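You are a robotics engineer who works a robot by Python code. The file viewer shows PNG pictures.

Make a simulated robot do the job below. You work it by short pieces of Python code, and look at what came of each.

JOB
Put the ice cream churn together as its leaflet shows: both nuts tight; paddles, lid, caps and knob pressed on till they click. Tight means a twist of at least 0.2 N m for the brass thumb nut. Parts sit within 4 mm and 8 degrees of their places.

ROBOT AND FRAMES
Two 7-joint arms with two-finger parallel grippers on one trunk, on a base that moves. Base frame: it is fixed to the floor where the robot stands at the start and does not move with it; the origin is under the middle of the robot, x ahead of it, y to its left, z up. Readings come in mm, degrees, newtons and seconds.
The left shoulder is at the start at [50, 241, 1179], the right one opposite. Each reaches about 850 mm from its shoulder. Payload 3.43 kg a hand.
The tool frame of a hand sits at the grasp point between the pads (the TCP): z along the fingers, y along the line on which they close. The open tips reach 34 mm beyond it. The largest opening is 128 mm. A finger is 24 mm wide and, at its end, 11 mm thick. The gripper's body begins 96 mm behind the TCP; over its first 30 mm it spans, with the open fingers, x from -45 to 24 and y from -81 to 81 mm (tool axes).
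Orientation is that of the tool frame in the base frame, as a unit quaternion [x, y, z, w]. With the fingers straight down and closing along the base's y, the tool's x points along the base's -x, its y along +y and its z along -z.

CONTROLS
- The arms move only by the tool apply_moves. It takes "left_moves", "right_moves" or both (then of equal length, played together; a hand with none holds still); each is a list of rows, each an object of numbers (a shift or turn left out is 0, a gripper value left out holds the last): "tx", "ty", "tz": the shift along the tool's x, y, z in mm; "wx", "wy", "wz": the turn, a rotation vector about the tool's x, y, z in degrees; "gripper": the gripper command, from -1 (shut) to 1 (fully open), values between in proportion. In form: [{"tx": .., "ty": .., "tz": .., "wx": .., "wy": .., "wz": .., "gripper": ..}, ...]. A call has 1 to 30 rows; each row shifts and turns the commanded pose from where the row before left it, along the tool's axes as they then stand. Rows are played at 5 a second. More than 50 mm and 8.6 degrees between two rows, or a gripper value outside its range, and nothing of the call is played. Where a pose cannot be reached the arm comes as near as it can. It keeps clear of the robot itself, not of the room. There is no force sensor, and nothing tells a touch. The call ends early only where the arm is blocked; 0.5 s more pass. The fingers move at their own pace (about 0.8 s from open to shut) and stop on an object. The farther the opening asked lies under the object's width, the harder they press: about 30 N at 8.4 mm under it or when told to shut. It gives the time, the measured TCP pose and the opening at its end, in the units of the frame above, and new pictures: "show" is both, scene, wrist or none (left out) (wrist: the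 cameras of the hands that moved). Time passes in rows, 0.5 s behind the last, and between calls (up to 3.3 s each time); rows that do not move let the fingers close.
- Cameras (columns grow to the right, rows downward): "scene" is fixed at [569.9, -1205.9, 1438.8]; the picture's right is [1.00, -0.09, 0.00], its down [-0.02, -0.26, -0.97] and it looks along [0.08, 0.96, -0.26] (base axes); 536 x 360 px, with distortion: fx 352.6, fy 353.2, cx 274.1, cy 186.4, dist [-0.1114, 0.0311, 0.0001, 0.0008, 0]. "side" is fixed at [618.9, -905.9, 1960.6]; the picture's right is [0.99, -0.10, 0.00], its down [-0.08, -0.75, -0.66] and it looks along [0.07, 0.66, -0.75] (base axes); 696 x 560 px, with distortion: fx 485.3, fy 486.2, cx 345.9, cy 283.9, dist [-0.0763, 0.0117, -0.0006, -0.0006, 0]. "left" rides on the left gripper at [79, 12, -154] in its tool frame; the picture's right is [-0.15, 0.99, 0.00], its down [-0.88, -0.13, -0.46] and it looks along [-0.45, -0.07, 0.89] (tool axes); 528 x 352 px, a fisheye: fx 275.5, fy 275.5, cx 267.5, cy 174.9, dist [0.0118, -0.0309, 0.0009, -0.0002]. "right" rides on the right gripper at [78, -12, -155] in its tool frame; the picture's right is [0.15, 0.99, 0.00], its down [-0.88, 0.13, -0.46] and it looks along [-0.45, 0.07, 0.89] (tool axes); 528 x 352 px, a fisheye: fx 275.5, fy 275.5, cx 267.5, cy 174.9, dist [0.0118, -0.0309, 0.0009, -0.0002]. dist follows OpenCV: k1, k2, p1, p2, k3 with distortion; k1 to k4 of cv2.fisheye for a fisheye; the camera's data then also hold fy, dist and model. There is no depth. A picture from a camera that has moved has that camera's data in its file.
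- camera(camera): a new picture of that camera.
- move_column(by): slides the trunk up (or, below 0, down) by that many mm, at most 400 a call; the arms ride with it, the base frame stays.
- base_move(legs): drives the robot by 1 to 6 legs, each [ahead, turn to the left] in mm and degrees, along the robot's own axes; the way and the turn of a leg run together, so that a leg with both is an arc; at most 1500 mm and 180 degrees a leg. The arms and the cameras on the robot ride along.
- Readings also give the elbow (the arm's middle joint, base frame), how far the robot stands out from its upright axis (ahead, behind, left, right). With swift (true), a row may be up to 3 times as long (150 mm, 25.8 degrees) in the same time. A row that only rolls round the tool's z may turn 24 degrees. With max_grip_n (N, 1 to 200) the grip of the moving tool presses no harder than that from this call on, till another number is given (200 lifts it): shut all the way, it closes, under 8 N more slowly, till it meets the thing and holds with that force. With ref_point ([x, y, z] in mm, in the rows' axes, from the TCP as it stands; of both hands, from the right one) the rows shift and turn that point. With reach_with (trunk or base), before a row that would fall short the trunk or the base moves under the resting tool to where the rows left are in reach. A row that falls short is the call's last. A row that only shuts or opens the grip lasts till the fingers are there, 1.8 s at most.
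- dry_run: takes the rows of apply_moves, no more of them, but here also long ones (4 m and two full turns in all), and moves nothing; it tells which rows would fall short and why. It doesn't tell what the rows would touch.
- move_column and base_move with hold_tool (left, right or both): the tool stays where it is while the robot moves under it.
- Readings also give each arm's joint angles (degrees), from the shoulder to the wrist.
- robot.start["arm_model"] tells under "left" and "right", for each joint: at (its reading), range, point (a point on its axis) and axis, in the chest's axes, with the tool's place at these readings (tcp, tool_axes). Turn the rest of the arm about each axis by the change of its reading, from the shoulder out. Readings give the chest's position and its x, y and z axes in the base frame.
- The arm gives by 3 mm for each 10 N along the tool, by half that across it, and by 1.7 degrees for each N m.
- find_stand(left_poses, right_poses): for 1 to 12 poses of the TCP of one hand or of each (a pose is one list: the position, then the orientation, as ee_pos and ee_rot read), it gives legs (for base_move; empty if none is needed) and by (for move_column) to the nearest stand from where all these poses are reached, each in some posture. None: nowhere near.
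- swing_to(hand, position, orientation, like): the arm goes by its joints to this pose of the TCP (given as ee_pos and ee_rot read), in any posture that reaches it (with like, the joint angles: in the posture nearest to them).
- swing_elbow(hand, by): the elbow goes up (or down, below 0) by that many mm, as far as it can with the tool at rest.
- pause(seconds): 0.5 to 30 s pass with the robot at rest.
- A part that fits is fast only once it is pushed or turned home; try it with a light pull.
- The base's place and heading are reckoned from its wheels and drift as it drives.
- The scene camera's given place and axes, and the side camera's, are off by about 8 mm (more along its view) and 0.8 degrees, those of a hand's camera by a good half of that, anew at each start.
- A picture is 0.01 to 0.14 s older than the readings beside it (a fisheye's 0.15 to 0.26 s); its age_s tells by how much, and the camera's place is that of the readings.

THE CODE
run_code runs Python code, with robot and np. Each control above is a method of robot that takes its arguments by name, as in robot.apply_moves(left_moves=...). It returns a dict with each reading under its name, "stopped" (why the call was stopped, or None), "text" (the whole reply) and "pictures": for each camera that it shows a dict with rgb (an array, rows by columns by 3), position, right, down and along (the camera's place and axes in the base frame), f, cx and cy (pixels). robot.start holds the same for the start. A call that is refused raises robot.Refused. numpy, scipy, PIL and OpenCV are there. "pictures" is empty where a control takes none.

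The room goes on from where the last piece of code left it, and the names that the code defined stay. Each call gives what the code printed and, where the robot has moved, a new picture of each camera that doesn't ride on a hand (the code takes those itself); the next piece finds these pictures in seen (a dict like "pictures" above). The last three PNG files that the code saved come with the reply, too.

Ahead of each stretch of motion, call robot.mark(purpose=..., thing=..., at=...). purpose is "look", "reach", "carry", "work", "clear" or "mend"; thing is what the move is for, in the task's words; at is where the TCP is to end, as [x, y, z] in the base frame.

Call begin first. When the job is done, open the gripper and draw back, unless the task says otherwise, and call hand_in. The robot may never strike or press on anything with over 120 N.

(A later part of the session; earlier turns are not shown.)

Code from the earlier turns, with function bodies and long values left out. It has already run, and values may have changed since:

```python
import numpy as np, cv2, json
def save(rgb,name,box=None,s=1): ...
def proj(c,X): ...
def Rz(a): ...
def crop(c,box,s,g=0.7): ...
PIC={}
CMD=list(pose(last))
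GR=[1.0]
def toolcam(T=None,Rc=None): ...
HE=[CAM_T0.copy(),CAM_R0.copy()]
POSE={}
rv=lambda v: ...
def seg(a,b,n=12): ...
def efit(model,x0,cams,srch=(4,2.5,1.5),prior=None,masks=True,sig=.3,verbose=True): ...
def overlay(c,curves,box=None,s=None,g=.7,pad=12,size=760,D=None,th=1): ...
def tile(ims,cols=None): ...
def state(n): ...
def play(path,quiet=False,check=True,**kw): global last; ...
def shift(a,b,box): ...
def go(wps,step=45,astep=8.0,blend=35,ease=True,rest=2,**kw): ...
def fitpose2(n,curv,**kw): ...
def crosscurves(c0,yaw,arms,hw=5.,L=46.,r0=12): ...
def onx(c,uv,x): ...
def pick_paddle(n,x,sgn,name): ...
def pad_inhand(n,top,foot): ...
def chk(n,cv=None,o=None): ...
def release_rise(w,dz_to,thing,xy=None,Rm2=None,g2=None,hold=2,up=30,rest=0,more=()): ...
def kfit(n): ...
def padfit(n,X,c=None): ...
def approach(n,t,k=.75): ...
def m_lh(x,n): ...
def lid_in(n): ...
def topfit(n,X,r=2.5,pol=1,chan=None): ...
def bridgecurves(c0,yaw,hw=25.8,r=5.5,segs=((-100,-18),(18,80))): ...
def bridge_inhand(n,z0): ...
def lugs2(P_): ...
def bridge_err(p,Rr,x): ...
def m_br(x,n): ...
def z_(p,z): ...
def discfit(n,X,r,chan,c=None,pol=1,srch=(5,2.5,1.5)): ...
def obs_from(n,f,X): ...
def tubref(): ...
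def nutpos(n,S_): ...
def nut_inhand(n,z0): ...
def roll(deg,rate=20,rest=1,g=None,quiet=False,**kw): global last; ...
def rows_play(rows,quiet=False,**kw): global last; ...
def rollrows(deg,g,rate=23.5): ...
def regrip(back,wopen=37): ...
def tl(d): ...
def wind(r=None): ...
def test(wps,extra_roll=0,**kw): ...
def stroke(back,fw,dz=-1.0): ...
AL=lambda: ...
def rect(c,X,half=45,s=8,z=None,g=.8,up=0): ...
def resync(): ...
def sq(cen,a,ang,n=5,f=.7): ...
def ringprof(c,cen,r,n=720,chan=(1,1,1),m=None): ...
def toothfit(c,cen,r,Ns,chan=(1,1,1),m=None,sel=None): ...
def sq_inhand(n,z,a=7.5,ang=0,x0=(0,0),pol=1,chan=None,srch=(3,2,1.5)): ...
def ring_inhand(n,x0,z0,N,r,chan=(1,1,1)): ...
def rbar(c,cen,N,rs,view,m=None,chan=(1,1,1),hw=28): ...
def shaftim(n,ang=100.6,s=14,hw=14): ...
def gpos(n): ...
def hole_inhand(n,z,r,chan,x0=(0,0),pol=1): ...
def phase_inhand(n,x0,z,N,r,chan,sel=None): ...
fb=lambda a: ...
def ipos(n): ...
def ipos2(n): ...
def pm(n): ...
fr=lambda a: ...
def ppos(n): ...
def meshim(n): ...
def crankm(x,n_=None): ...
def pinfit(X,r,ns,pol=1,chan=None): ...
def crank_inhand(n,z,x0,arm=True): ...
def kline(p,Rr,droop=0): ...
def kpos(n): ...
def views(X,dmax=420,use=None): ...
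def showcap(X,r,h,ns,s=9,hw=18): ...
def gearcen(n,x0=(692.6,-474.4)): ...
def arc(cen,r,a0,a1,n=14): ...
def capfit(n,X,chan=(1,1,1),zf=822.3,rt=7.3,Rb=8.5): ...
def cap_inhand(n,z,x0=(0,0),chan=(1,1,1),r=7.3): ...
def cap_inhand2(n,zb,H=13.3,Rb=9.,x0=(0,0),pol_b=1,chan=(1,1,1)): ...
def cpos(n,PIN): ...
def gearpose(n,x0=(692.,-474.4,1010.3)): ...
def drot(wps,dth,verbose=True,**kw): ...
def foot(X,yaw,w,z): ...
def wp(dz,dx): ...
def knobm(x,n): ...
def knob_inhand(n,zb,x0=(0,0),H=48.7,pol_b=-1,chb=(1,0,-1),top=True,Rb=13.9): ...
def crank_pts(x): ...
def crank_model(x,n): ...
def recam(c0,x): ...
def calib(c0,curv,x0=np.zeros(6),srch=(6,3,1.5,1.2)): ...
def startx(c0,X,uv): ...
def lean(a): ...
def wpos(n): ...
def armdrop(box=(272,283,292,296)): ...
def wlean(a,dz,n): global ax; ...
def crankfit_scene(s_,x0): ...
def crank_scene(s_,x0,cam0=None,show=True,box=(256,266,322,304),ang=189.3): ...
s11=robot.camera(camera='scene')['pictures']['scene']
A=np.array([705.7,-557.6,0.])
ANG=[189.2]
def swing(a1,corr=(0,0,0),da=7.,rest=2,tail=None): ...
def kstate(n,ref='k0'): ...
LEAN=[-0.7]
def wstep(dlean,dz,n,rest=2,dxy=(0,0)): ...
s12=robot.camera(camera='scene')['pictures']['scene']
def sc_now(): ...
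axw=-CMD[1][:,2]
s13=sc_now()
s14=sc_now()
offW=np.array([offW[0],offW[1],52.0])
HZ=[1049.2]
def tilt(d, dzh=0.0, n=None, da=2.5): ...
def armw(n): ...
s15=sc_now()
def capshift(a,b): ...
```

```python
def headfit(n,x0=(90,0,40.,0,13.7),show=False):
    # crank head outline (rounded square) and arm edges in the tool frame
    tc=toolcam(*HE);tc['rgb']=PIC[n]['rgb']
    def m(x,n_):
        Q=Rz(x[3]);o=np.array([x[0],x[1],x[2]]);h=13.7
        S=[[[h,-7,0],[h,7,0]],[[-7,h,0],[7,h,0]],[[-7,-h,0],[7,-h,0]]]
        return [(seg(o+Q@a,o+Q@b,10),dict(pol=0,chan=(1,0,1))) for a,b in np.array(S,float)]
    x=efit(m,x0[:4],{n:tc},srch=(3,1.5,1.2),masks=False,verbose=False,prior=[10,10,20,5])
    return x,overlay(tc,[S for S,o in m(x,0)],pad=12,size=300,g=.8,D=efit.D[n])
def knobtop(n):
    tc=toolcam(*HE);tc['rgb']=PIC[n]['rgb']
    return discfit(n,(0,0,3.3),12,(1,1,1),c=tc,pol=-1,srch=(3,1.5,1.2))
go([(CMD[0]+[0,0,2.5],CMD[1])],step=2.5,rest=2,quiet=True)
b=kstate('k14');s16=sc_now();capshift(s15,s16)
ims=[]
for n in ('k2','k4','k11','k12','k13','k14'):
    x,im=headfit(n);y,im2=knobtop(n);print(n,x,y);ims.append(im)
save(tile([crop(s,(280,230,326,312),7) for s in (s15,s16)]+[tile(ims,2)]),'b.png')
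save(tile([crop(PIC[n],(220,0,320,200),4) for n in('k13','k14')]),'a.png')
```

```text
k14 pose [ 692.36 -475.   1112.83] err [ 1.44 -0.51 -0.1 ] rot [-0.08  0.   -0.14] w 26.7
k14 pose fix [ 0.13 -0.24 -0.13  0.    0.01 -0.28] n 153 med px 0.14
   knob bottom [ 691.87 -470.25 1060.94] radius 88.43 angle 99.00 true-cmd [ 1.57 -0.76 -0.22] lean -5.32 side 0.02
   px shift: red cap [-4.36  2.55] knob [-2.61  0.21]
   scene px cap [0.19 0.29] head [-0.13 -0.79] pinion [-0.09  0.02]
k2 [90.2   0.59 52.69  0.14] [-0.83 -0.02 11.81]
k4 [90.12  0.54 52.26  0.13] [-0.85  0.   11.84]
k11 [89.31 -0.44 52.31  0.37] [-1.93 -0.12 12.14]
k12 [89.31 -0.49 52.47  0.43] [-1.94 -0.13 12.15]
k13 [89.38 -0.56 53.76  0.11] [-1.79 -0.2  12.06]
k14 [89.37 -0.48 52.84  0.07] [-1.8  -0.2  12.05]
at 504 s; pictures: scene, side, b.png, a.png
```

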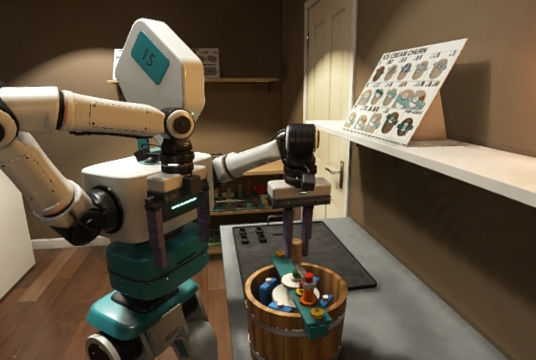

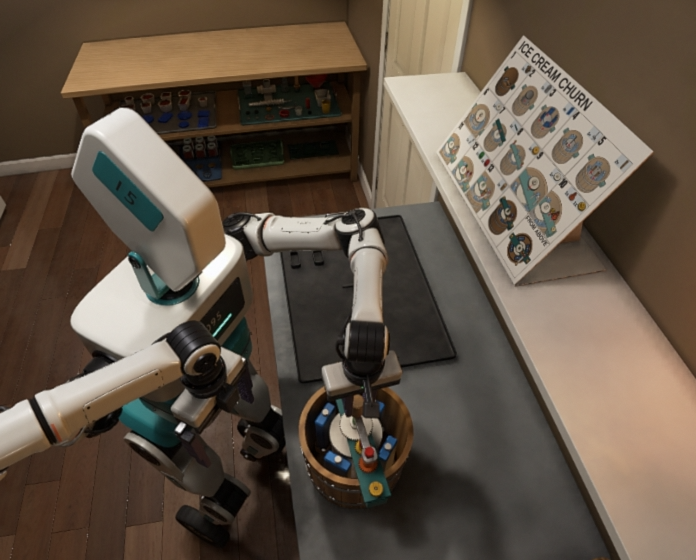

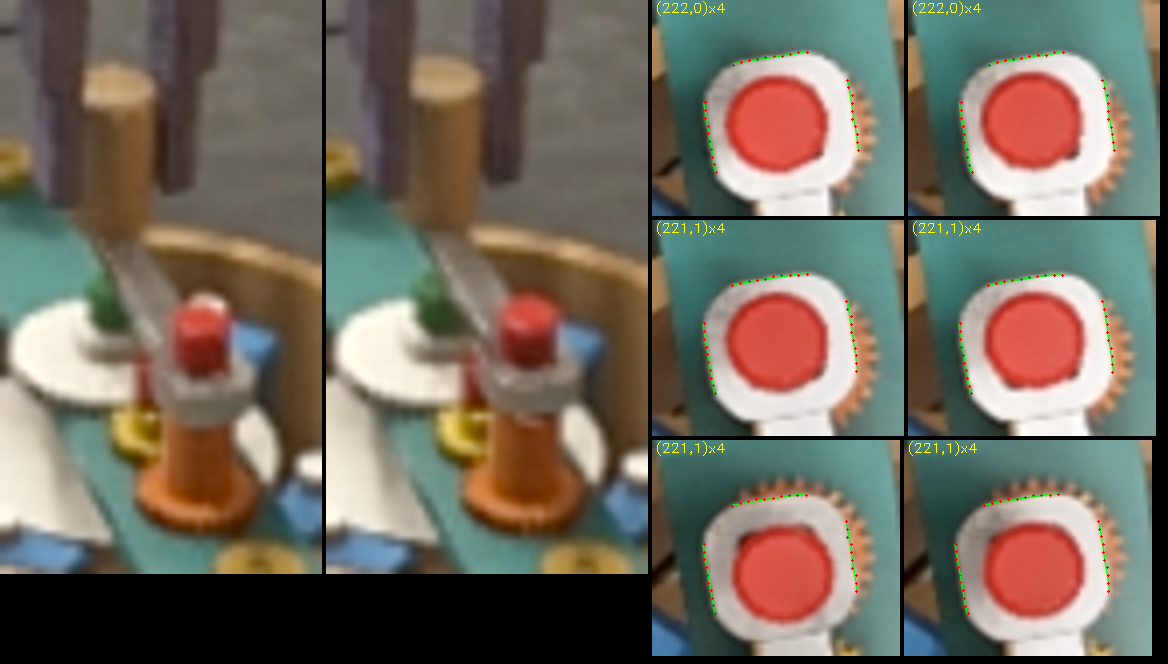

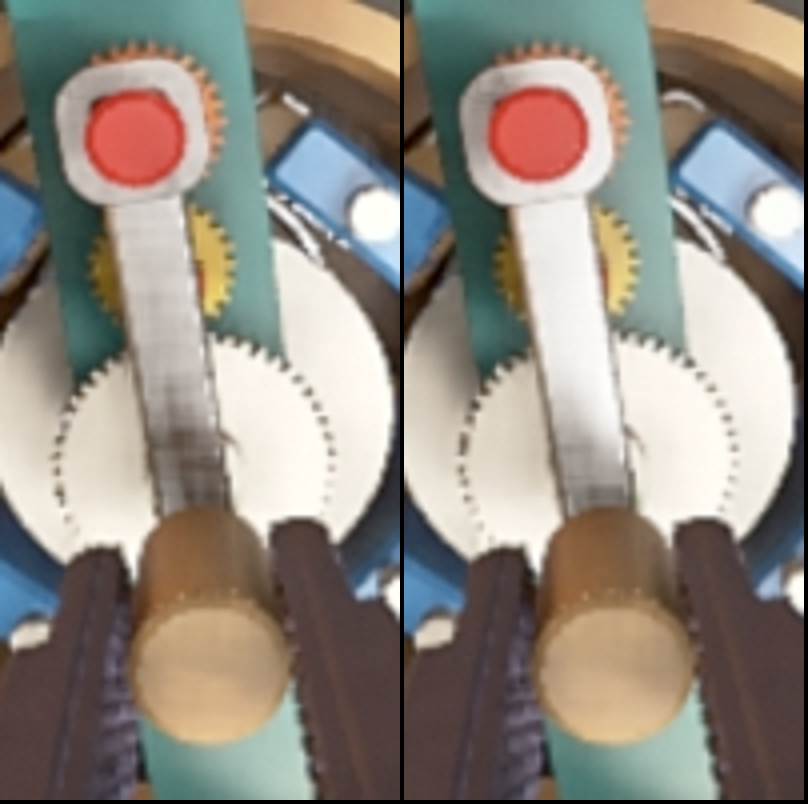

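```python
for i in range(15):
    n='k%d'%i
    x,im=headfit(n,x0=(90,0,52.,0));tc=toolcam(*HE);tc['rgb']=PIC[n]['rgb']
    # normalise to z=52.3
    d=x[:3]-tc['position'];xh=tc['position']+d*(52.3-tc['position'][2])/d[2]
    y,_=discfit(n,(90,0,37.),9,(1,-.5,-.5),c=tc,pol=-1,srch=(4,2,1.2))
    k,_=knobtop(n)
    p,Rr=POSE[n];hw=p+Rr@xh;cw=p+Rr@[y[0],y[1],37.]
    print(n,'head tool',xh[:2],'z %.1f ang %.2f'%(x[2],x[3]),'| cap tool',y,'| knob',k[:2],'| head world',hw,'cap world',cw[:2])
```

```text
k0 head tool [89.49 -0.56] z 41.6 ang -2.71 | cap tool [89.62 -1.07  8.94] | knob [-1.23 -0.34] | head world [ 706.01 -558.11 1049.56] cap world [ 706.23 -557.6 ]
k1 head tool [90.08 -0.37] z 50.1 ang -0.19 | cap tool [89.52 -0.17  8.89] | knob [-1.47  0.16] | head world [ 706.51 -557.63 1049.16] cap world [ 706.11 -557.73]
k2 head tool [90.19  0.61] z 52.8 ang 0.15 | cap tool [89.74  0.44  8.9 ] | knob [-0.83 -0.02] | head world [ 705.92 -557.89 1049.04] cap world [ 705.97 -557.59]
k3 head tool [90.13  0.55] z 52.2 ang 0.43 | cap tool [90.48  0.19  8.84] | knob [-0.81  0.02] | head world [ 705.82 -558.01 1050.24] cap world [ 706.15 -557.82]
k4 head tool [90.11  0.54] z 52.2 ang 0.15 | cap tool [90.42  0.36  8.83] | knob [-0.85  0.  ] | head world [ 706.09 -557.87 1050.32] cap world [ 706.23 -557.63]
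k5 head tool [90.12  0.5 ] z 51.9 ang 0.16 | cap tool [90.34 -0.11  8.89] | knob [-0.84  0.05] | head world [ 705.65 -558.05 1050.22] cap world [ 706.17 -557.68]
k6 head tool [90.17  0.59] z 52.7 ang 0.43 | cap tool [90.29 -0.11  8.86] | knob [-0.82 -0.01] | head world [ 705.57 -558.   1050.5 ] cap world [ 706.15 -557.44]
k7 head tool [90.05  0.5 ] z 52.1 ang 0.15 | cap tool [90.1  -0.03  8.84] | knob [-0.87  0.01] | head world [ 705.69 -557.77 1050.83] cap world [ 706.07 -557.1 ]
k8 head tool [90.06  0.49] z 52.3 ang 0.40 | cap tool [90.1  -0.    8.83] | knob [-0.86  0.03] | head world [ 705.76 -558.04 1050.54] cap world [ 706.11 -557.4 ]
k9 head tool [90.02  0.09] z 53.7 ang 1.58 | cap tool [90.08 -0.3   8.85] | knob [-0.94 -0.01] | head world [ 705.97 -557.87 1050.66] cap world [ 706.18 -557.17]
k10 head tool [89.41 -0.56] z 52.5 ang 0.34 | cap tool [89.67 -0.61  8.96] | knob [-1.89 -0.2 ] | head world [ 706.44 -558.01 1049.  ] cap world [ 706.33 -557.57]
k11 head tool [89.31 -0.43] z 52.3 ang 0.43 | cap tool [89.51 -0.28  8.93] | knob [-1.93 -0.12] | head world [ 706.5  -557.81 1048.67] cap world [ 706.24 -557.42]
k12 head tool [89.3  -0.49] z 52.3 ang 0.46 | cap tool [89.73  0.03  8.86] | knob [-1.94 -0.13] | head world [ 706.57 -557.03 1050.84] cap world [ 706.01 -556.98]
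k13 head tool [89.33 -0.51] z 53.7 ang 0.12 | cap tool [87.07  0.43  8.93] | knob [-1.79 -0.2 ] | head world [ 707.   -558.06 1049.44] cap world [ 705.92 -557.41]
k14 head tool [89.35 -0.46] z 52.9 ang 0.15 | cap tool [87.85  0.33  8.81] | knob [-1.8 -0.2] | head world [ 706.7  -558.15 1052.34] cap world [ 705.9  -558.21]
at 504 s; pictures: none, as the robot has not moved
```

```python
HZ[0]=1047.2+2.8
def tilt(d,dzh=0.,da=2.0,**kw):
    pv=np.array([A[0],A[1],HZ[0]]);ax_=Rz(ANG[0]-.8)@[0,1,0];k=int(np.ceil(abs(d)/da))+1;w=np.ones(k);w[-1]=.4;s=np.cumsum(w)/w.sum()
    p0,R0_=CMD[0].copy(),CMD[1].copy()
    path=[(pv+rv(ax_*d*f)@(p0-pv)+[0,0,dzh*f],rv(ax_*d*f)@R0_,GR[0]) for f in s]
    play(path+[path[-1]]*2,quiet=True,**kw);HZ[0]+=dzh;LEAN[0]+=d
def look(n,sref):
    c=state(n);p,Rr=fitpose2(n,tubref());tc=toolcam(*HE);tc['rgb']=PIC[n]['rgb']
    x,im=headfit(n,x0=(89.5,0,52.,0));k,im2=knobtop(n);s=sc_now()
    print('   true-cmd',p-CMD[0],'lean %.2f'%np.degrees(np.arcsin(-Rr[:,2]@(Rz(ANG[0]-.8)@[1,0,0]))),'head',x,'knob top',k)
    try: capshift(sref,s)
    except Exception as e: print('no ecc')
    return s
tilt(-3.5,-2.8,max_grip_n=3)
s17=look('k15',s15)
save(tile([crop(s,(280,230,326,312),7) for s in (s15,s17)]),'b.png')
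save(tile([crop(PIC[n],(220,0,320,200),4) for n in('k13','k15')]),'a.png')
```

```text
k15 pose [ 693.08 -478.14 1115.19] err [1.52 0.29 0.03] rot [-0.04 -0.   -0.22] w 27.1
k15 pose fix [ 0.37 -1.47 -0.07 -0.    0.01 -0.3 ] n 150 med px 0.17
   true-cmd [ 1.9  -1.18 -0.03] lean -8.86 head [89.22  0.19 52.61  0.1 ] knob top [-1.98 -0.25 12.12]
   scene px cap [-0.18 -0.29] head [0.05 0.01] pinion [ 0.04 -0.06]
at 505 s; pictures: scene, side, b.png, a.png
```

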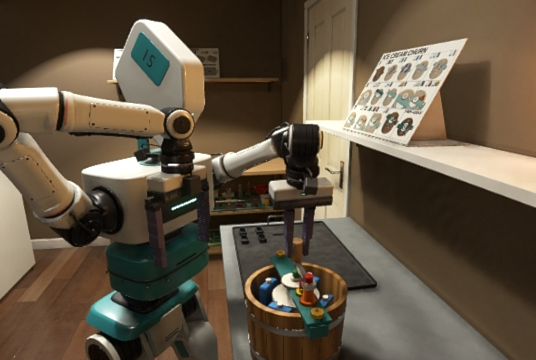

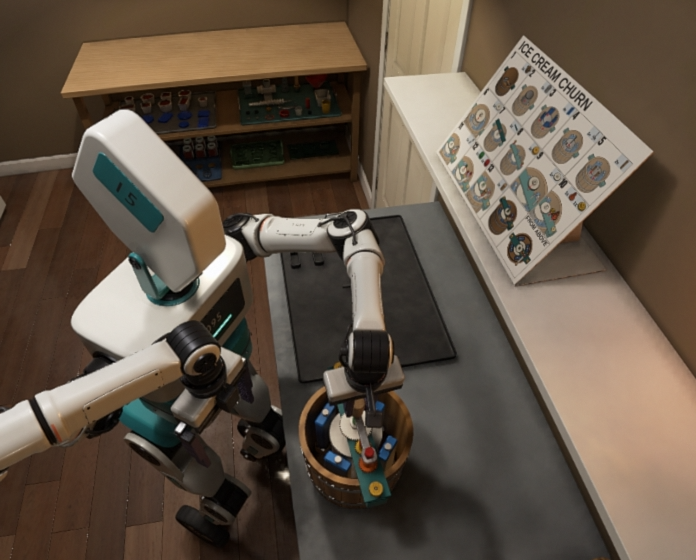

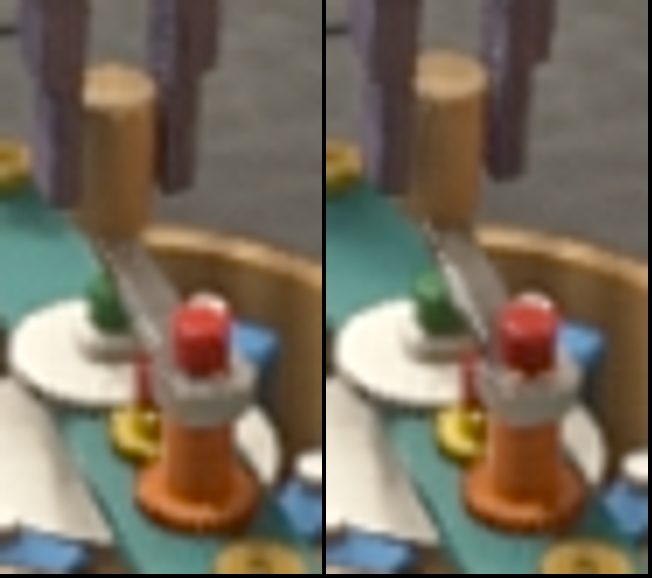

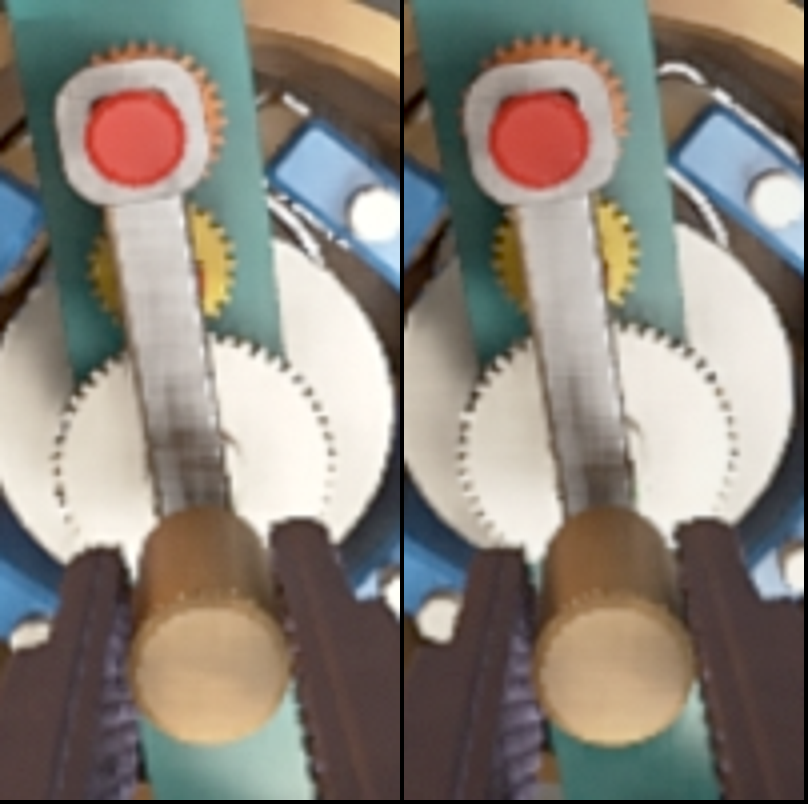

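```python
tilt(-2.5,1.0)
s18=look('k16',s17)
save(tile([crop(s,(280,225,326,312),7) for s in (s17,s18)]),'b.png')
save(tile([crop(PIC[n],(220,0,320,200),4) for n in('k15','k16')]),'a.png')
```

```text
k16 pose [ 693.77 -481.46 1119.35] err [ 1.72 -0.03 -0.26] rot [-0.1  -0.09 -0.17] w 27.1
k16 pose fix [ 0.13 -0.62 -0.38 -0.01  0.04 -0.4 ] n 149 med px 0.17
   true-cmd [ 1.85 -0.64 -0.63] lean -11.29 head [89.35  0.4  52.96  0.6 ] knob top [-2.74 -0.34 12.71]
   scene px cap [-0.25  0.06] head [0.76 0.58] pinion [ 0.49 -0.25]
at 506 s; pictures: scene, side, b.png, a.png
```

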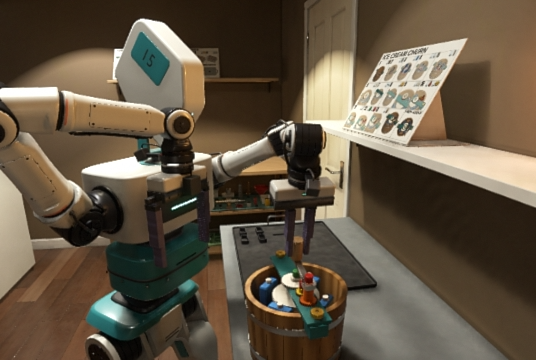

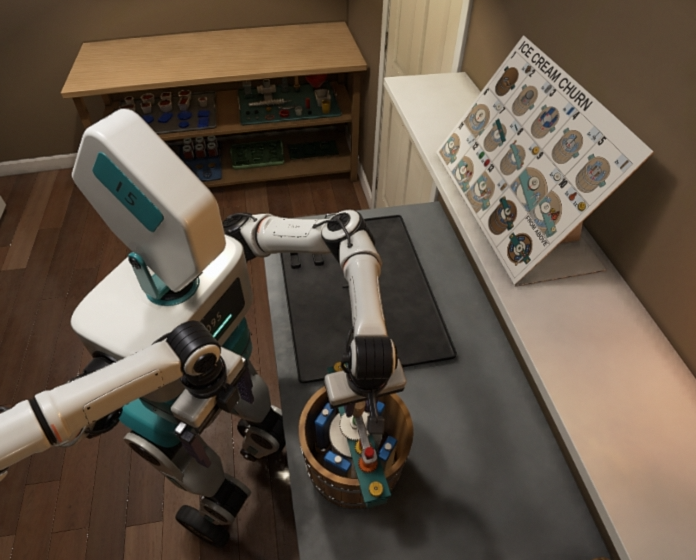

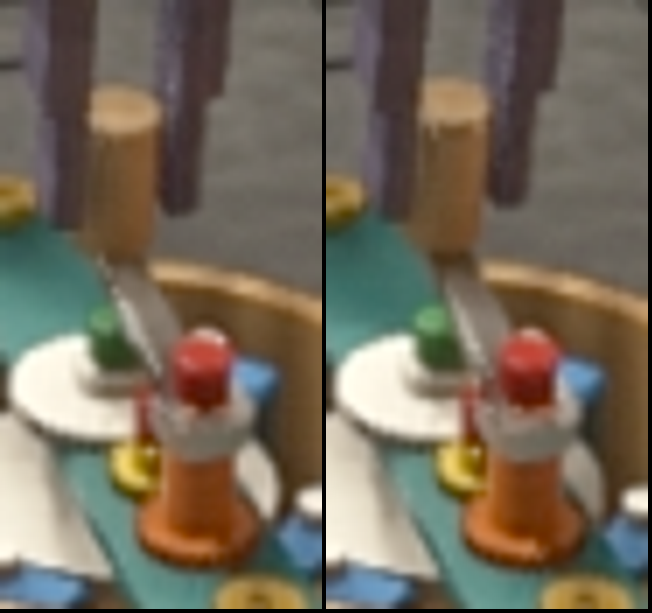

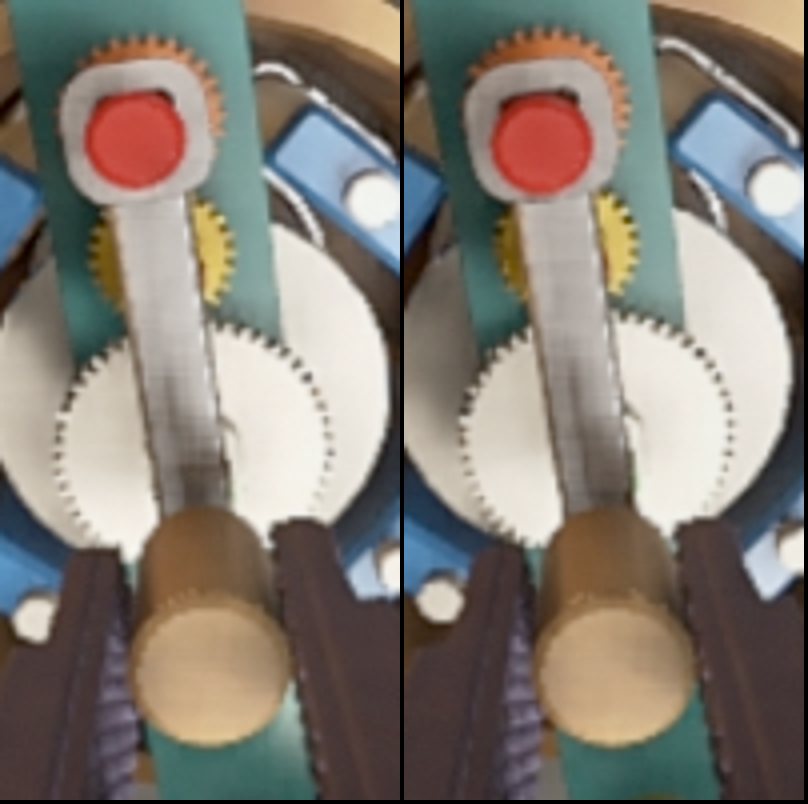

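```python
tilt(-2.5,0.0)
s19=look('k17',s18)
save(tile([crop(s,(280,225,326,312),7) for s in (s17,s18,s19)]),'b.png')
save(tile([crop(PIC[n],(220,0,320,200),4) for n in('k15','k16','k17')]),'a.png')
```

```text
k17 pose [ 694.22 -484.19 1123.04] err [1.67 0.4  0.14] rot [-0.03 -0.1  -0.21] w 27.1
k17 pose fix [-0.45 -1.17 -0.63 -0.    0.04 -0.28] n 149 med px 0.13
   true-cmd [ 1.22 -0.78 -0.5 ] lean -13.85 head [89.6  -0.27 54.34  1.48] knob top [-2.06 -0.15 12.05]
   scene px cap [0.25 0.51] head [-0.08 -0.05] pinion [ 0.2  -0.04]
at 507 s; pictures: scene, side, b.png, a.png
```

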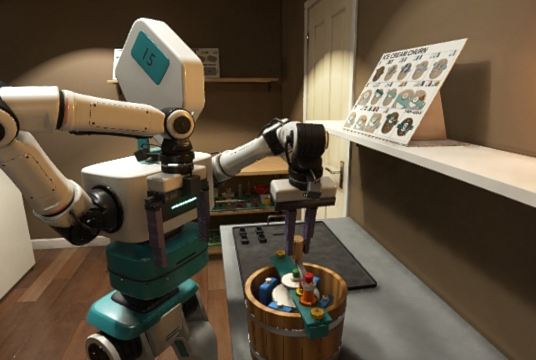

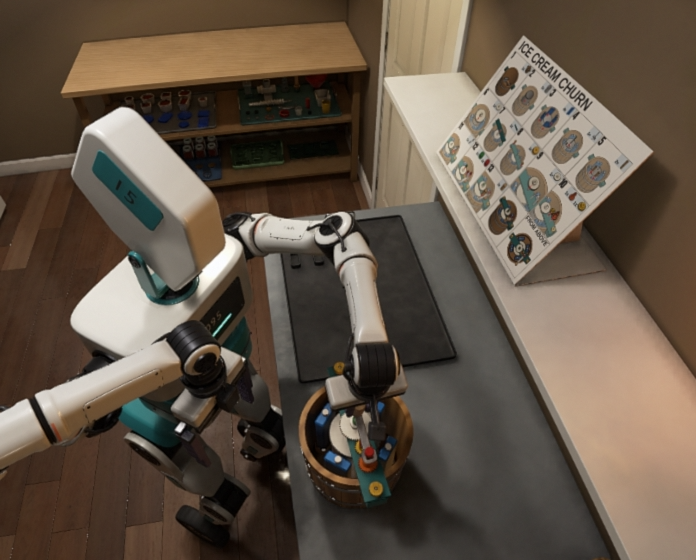

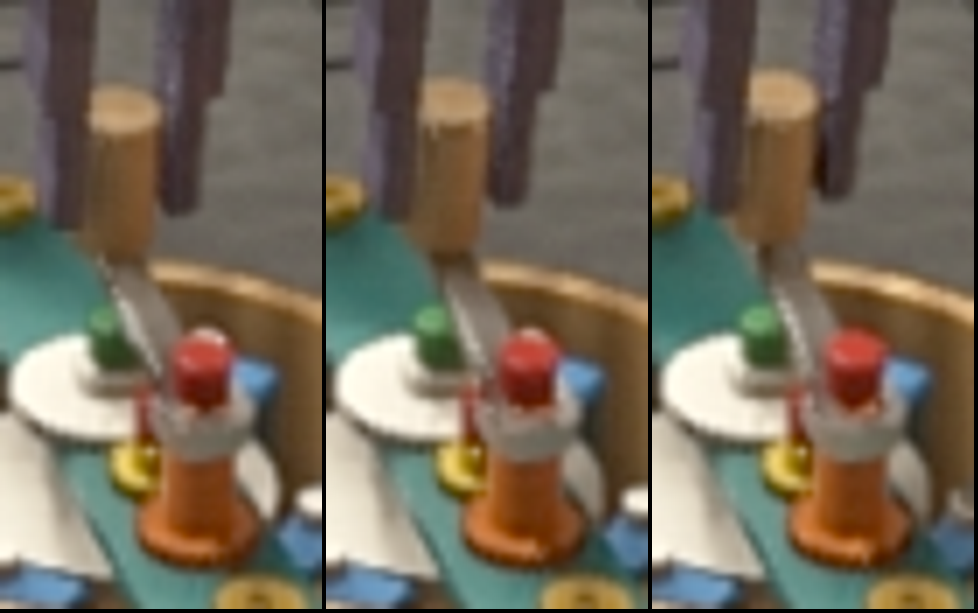

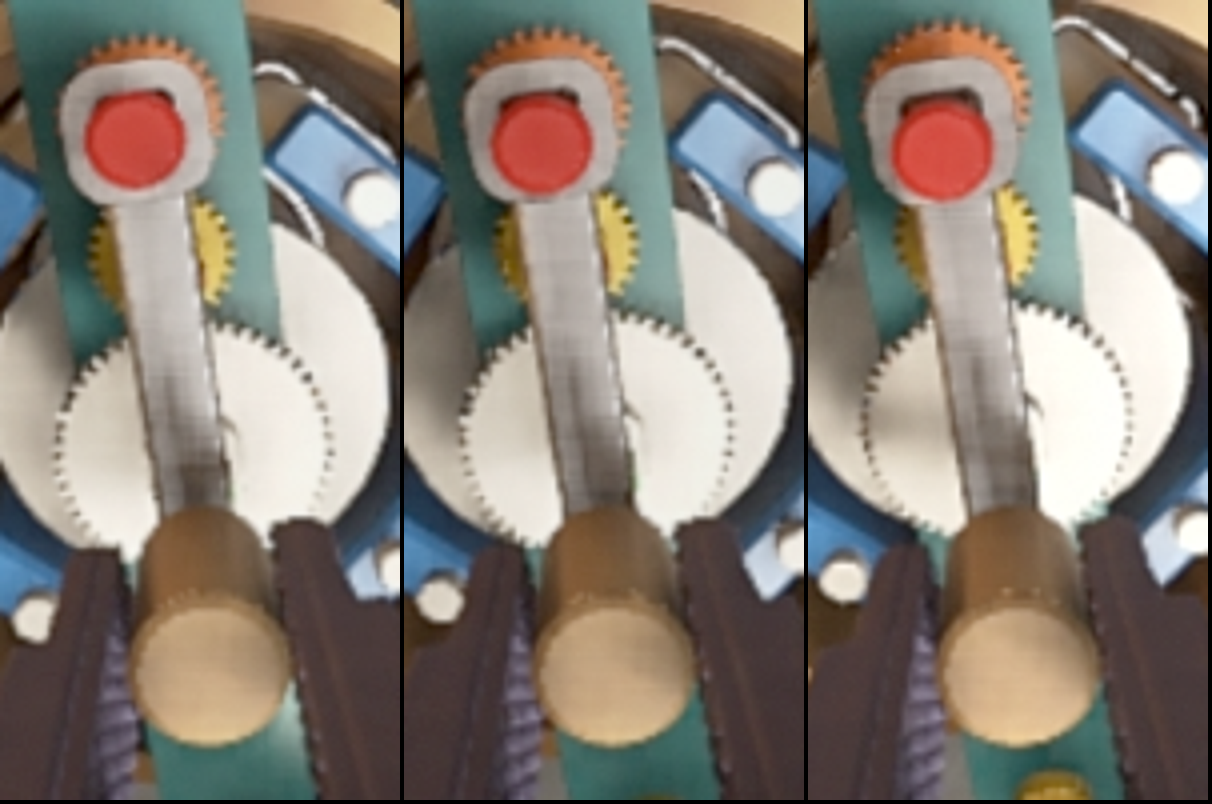

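```python
for n in('k11','k12','k13','k14','k15','k16','k17'):
    p,Rr=POSE[n];print(n,p+Rr@[89.35,0,52.5],p+Rr@[-.7,0,52.0])
p,Rr=POSE['k17'];hz=(p+Rr@[89.35,0,52.5])[2]
tilt(13.0,1050.8-hz,da=3.5)
s20=look('k18',s15)
p,Rr=POSE['k18'];print(p+Rr@[89.35,0,52.5],p+Rr@[-.7,0,52.0])
save(tile([crop(s,(280,225,326,312),7) for s in (s14,s20)]),'b.png')
save(tile([crop(PIC[n],(220,0,320,200),4) for n in('k12','k18')]),'a.png')
```

```text
k11 [ 706.08 -557.93 1048.47] [ 691.11 -469.18 1045.33]
k12 [ 706.1  -557.17 1050.64] [ 691.1  -468.42 1047.77]
k13 [ 706.5  -558.14 1049.24] [ 691.58 -469.78 1058.15]
k14 [ 706.24 -558.2  1052.14] [ 691.64 -469.79 1060.99]
k15 [ 706.49 -558.75 1049.49] [ 692.15 -471.01 1063.85]
k16 [ 706.49 -558.39 1050.  ] [ 692.31 -471.33 1068.11]
k17 [ 706.03 -558.52 1050.05] [ 691.86 -472.37 1072.09]
k18 pose [ 691.9  -470.05 1104.81] err [ 1.73 -0.18 -0.25] rot [-0.05 -0.06 -0.16] w 27.1
k18 pose fix [ 0.26 -0.35  0.06 -0.   -0.04 -0.11] n 150 med px 0.11
   true-cmd [ 1.98 -0.53 -0.19] lean -0.83 head [88.77  0.49 52.14  0.32] knob top [-0.93 -0.13 13.2 ]
   scene px cap [-0.31 -0.01] head [-0.25 -0.79] pinion [-0.16  0.04]
[ 706.94 -557.74 1051.08] [ 692.03 -468.95 1052.89]
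at 509 s; pictures: scene, side, b.png, a.png
```

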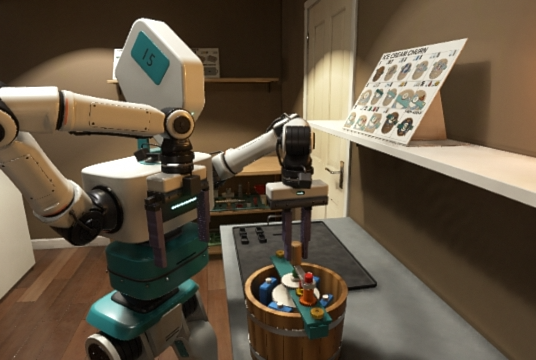

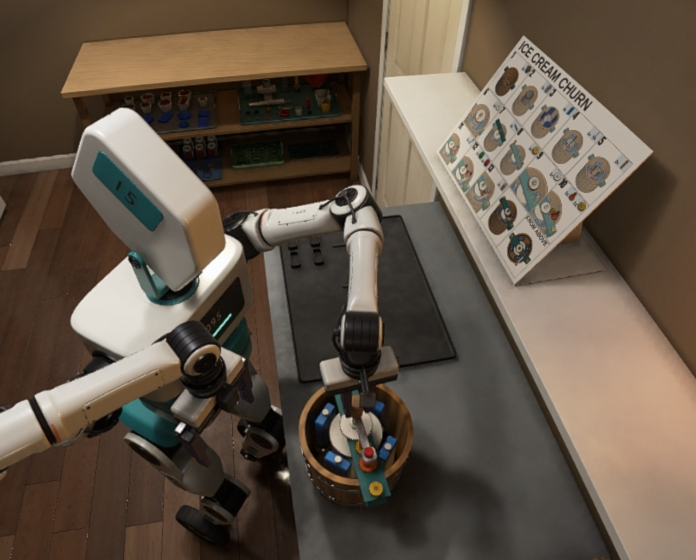

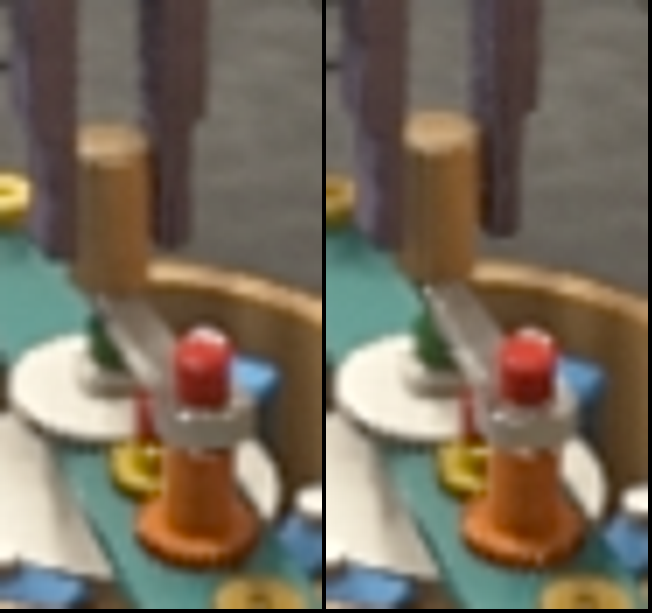

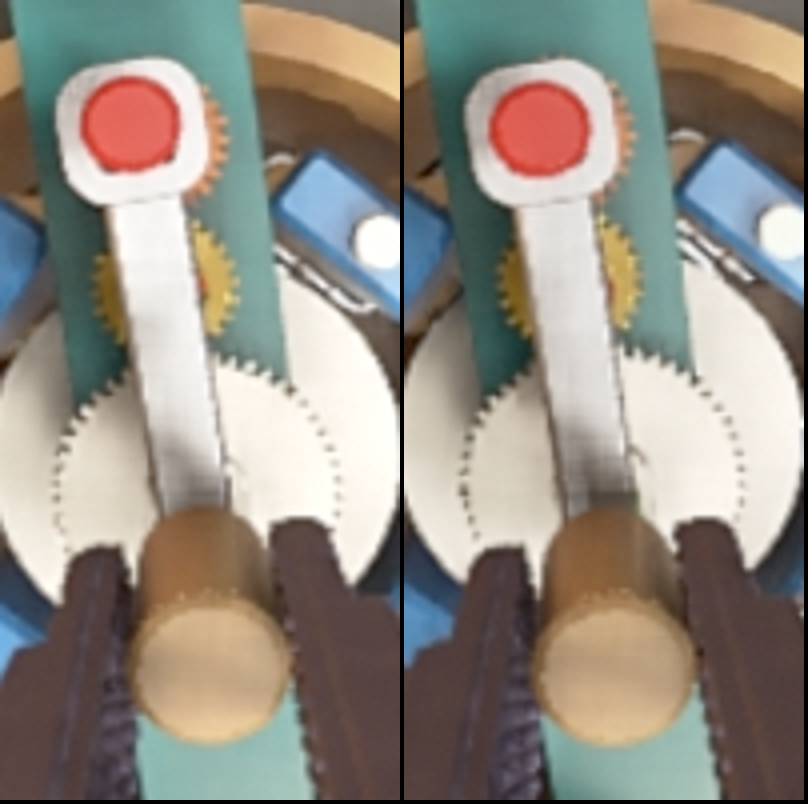

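```python
A=np.array([706.0,-557.7,0.])
def arc_to(a1,rad=89.4,corr=(0,0,0),da=7.,rest=2,kn=None,**kw):
    # carry the knob round the crank's axis, hand's orientation unchanged; kn = knob's true place now
    v=(kn-A)[:2];a0=np.degrees(np.arctan2(v[1],v[0]))%360;r0=np.hypot(*v)
    d=a1-a0;n=int(np.ceil(abs(d)/da))+1;w=np.ones(n);w[0]=.5;w[-1]=.4;s=np.cumsum(w)/w.sum()
    p0=CMD[0].copy();P=lambda a,r:np.array([r*np.cos(np.radians(a)),r*np.sin(np.radians(a)),0])
    path=[(p0+P(a0+d*f,r0+(rad-r0)*f)-P(a0,r0)+f*np.array(corr,float),CMD[1].copy(),GR[0]) for f in s]
    r=play(path+[path[-1]]*rest,**kw);ANG[0]=a1;return r
def knobw(n):
    p,Rr=POSE[n];b=p+Rr@[-1.0,-.1,35.];v=(b-A)[:2];print('   knob',b,'radius %.2f angle %.2f'%(np.hypot(*v),np.degrees(np.arctan2(v[1],v[0]))%360),'true-cmd',p-CMD[0]);return b
kn=knobw('k18')
robot.mark(purpose='work',thing='crank with the wooden knob: turn it back to the front as the leaflet shows',at=[618,-572,1105])
arc_to(144,kn=kn,corr=(.5,0,0))
c=state('k19');fitpose2('k19',tubref());kn=knobw('k19');s21=sc_now();capshift(s20,s21)
save(tile([crop(s,(262,235,326,312),7) for s in (s20,s21)]),'b.png')
save(tile([crop(PIC[n],(140,0,340,200),3) for n in('k18','k19')]+[crop(PIC[n],(245,120,305,195),8) for n in('k18','k19')],2),'a.png')
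```

```text
knob [ 692.08 -468.89 1069.89] radius 89.89 angle 98.91 true-cmd [ 1.98 -0.53 -0.19]
t 510.8  tcp [ 633.28 -505.72 1104.4 ] err [ 1.01  0.41 -0.66] rot [-0.09 -0.05 -0.28] w 27.7 yaw 99.5 q [120, 2, -99, 78, -59, 90, 25] elb [697, -211, 1333]
k19 pose [ 633.88 -506.1  1104.51] err [ 1.62  0.04 -0.55] rot [-0.11  0.06 -0.35] w 27.7
k19 pose fix [-0.32  0.58 -0.1  -0.01  0.01  0.01] n 164 med px 0.11
   knob [ 633.39 -504.04 1069.42] radius 90.29 angle 143.53 true-cmd [ 1.3   0.62 -0.65]
   scene px cap [0.76 0.55] head [0.24 1.55] pinion [-1.61  0.36]
at 511 s; pictures: scene, side, b.png, a.png
```

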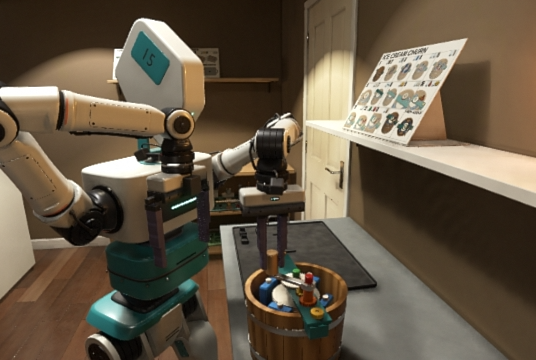

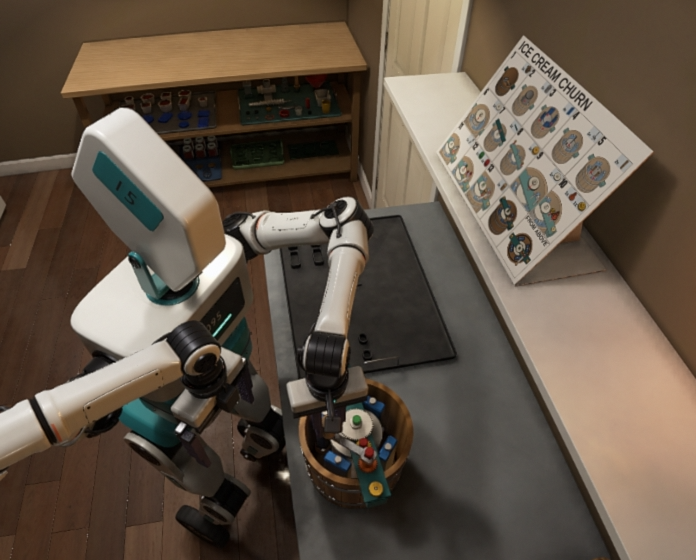

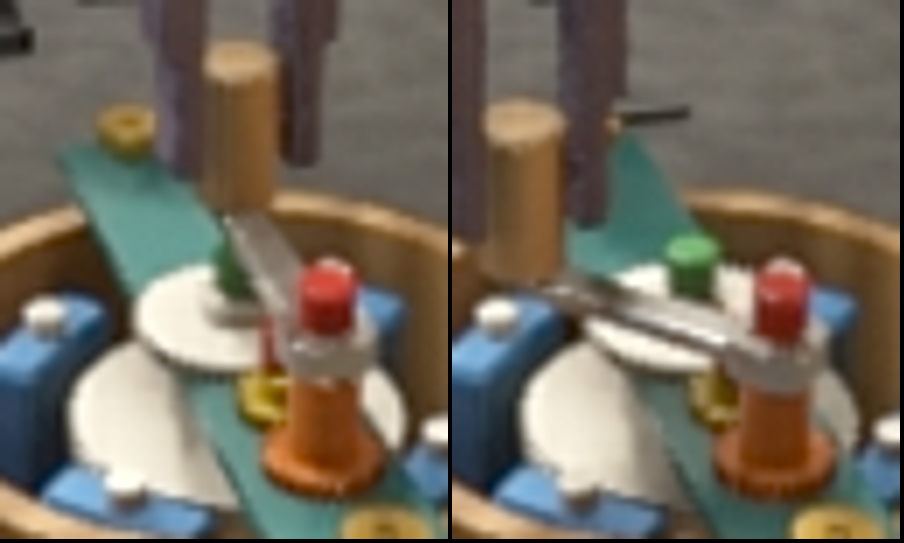

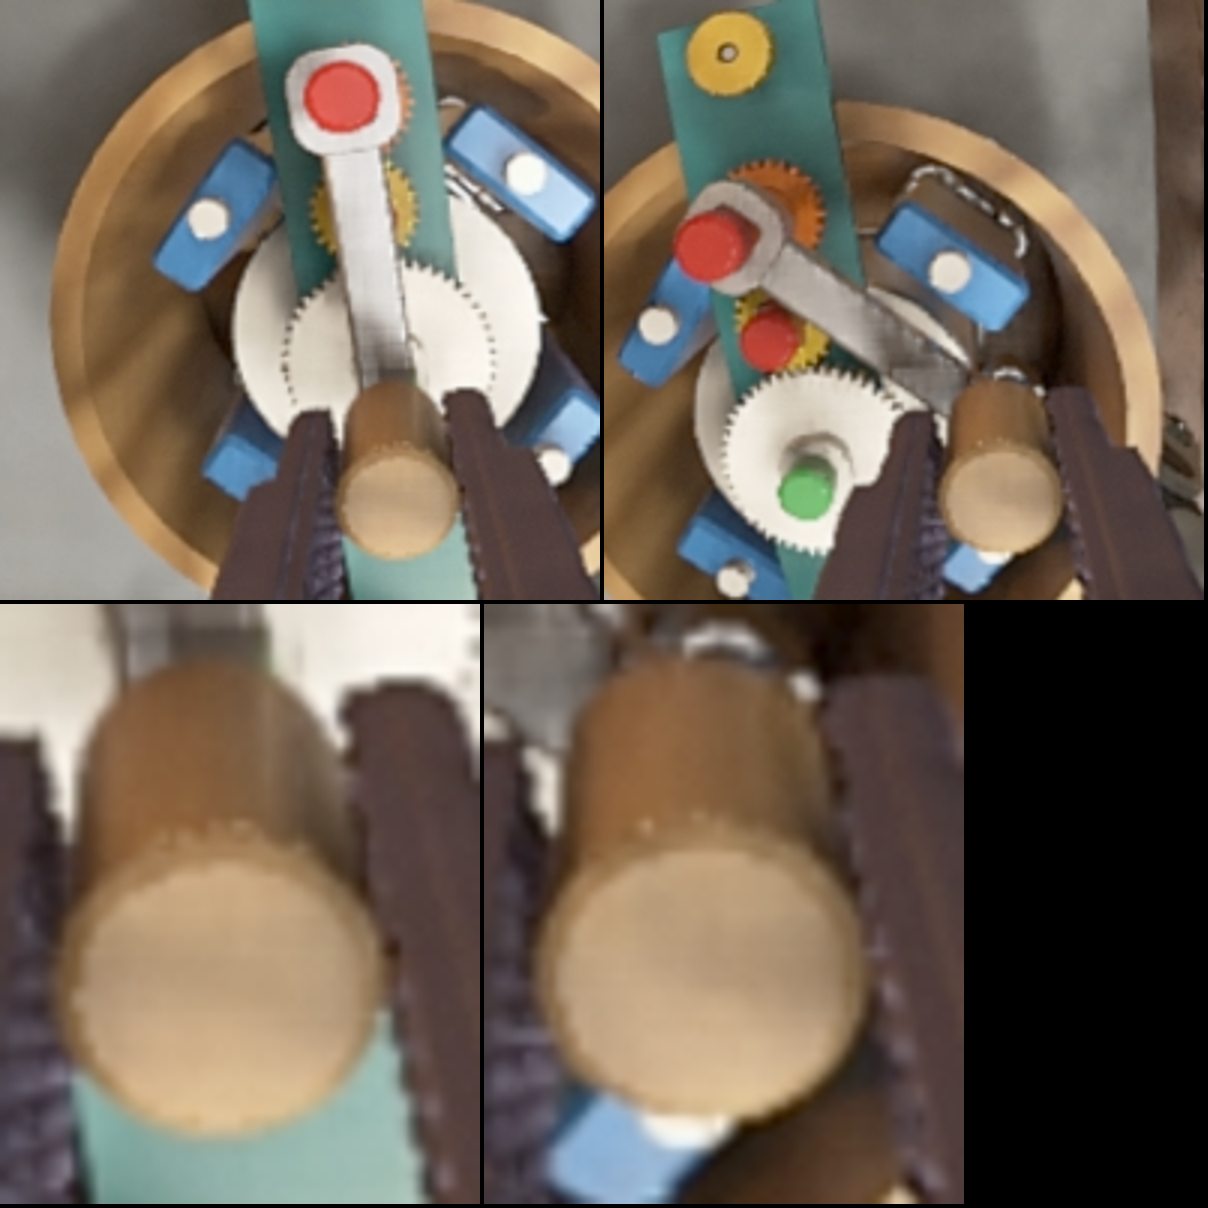

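```python
def topgrain(n,cx,cy,zt):
    tc=toolcam(*HE);u=np.linspace(-12,12,240);X,Y=np.meshgrid(u,u)
    P=np.stack([cx-Y,cy+X,np.full_like(X,zt)],-1).reshape(-1,3);q=proj(tc,P).reshape(240,240,2).astype(np.float32)
    g=cv2.remap(PIC[n]['rgb'].astype(np.float32),q[...,0],q[...,1],cv2.INTER_CUBIC);v=g.mean(2);m=X**2+Y**2<10.3**2
    v=cv2.GaussianBlur(v,(0,0),5);lo,hi=np.percentile(v[m],[1,99]);o=np.clip((v-lo)/(hi-lo),0,1)*255*m
    gx,gy=np.gradient(v);mm=X**2+Y**2<8.5**2;ang=.5*np.degrees(np.arctan2(2*(gx*gy)[mm].sum(),(gx**2-gy**2)[mm].sum()));print(n,'grain normal %.1f'%ang)
    return np.dstack([o]*3).astype(np.uint8)
ims=[topgrain(n,*a) for n,a in (('k0',(-.85,0,5.6)),('k2',(-.85,0,5.6)),('k12',(-1.9,-.1,3.3)),('k17',(-2.,-.1,3.3)),('k18',(-1.9,-.1,3.3)),('k19',(-.7,0,3.3)))]
save(tile(ims,3),'a.png')
```

```text
k0 grain normal 66.7
k2 grain normal -12.8
k12 grain normal -10.9
k17 grain normal -54.2
k18 grain normal -10.4
k19 grain normal -31.6
at 511 s; pictures: a.png
```

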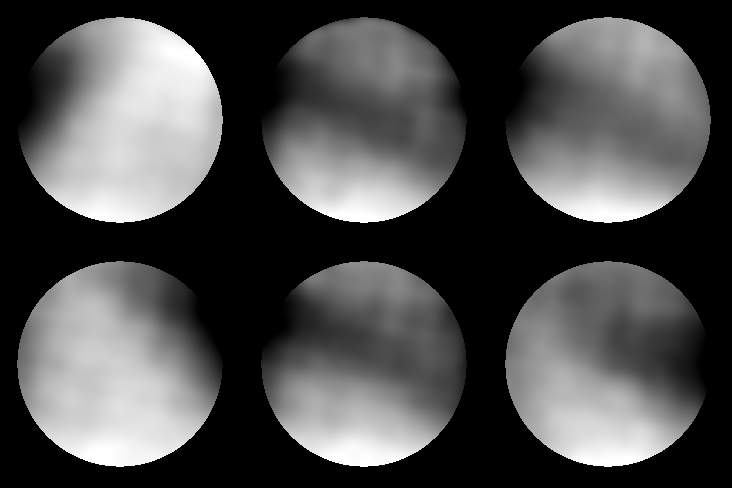

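```python
arc_to(189.3,kn=kn,rad=89.9,corr=(.3,0,0))
c=state('k20');fitpose2('k20',tubref());kn=knobw('k20');s22=sc_now()
x,im=crank_scene(s22,[0,1041.5])
save(tile([crop(s11,(250,245,326,312),8),crop(s22,(250,245,326,312),8)]),'b.png')
save(tile([crop(PIC['k20'],(100,0,400,220),2),crop(PIC['k20'],(225,120,305,195),6)]),'a.png')
save(im,'c.png')
```

```text
t 512.9  tcp [ 617.64 -572.04 1105.4 ] err [1.18 2.29 0.34] rot [-0.1   0.11 -0.28] w 28.1 yaw 99.5 q [117, -12, -99, 56, -60, 94, 19] elb [650, -278, 1314]
k20 pose [ 617.78 -572.95 1105.02] err [ 1.32  1.38 -0.04] rot [-0.08  0.16 -0.22] w 28.1
k20 pose fix [-0.35 -0.55 -0.73  0.01  0.01 -0.03] n 120 med px 0.17
   knob [ 617.19 -571.99 1069.31] radius 89.95 angle 189.14 true-cmd [ 0.97  0.83 -0.76]
tilt, head z [  -2.48 1040.01] arm top at pin [ 616.85 -572.08 1050.49]
at 513 s; pictures: scene, side, b.png, a.png, c.png
```

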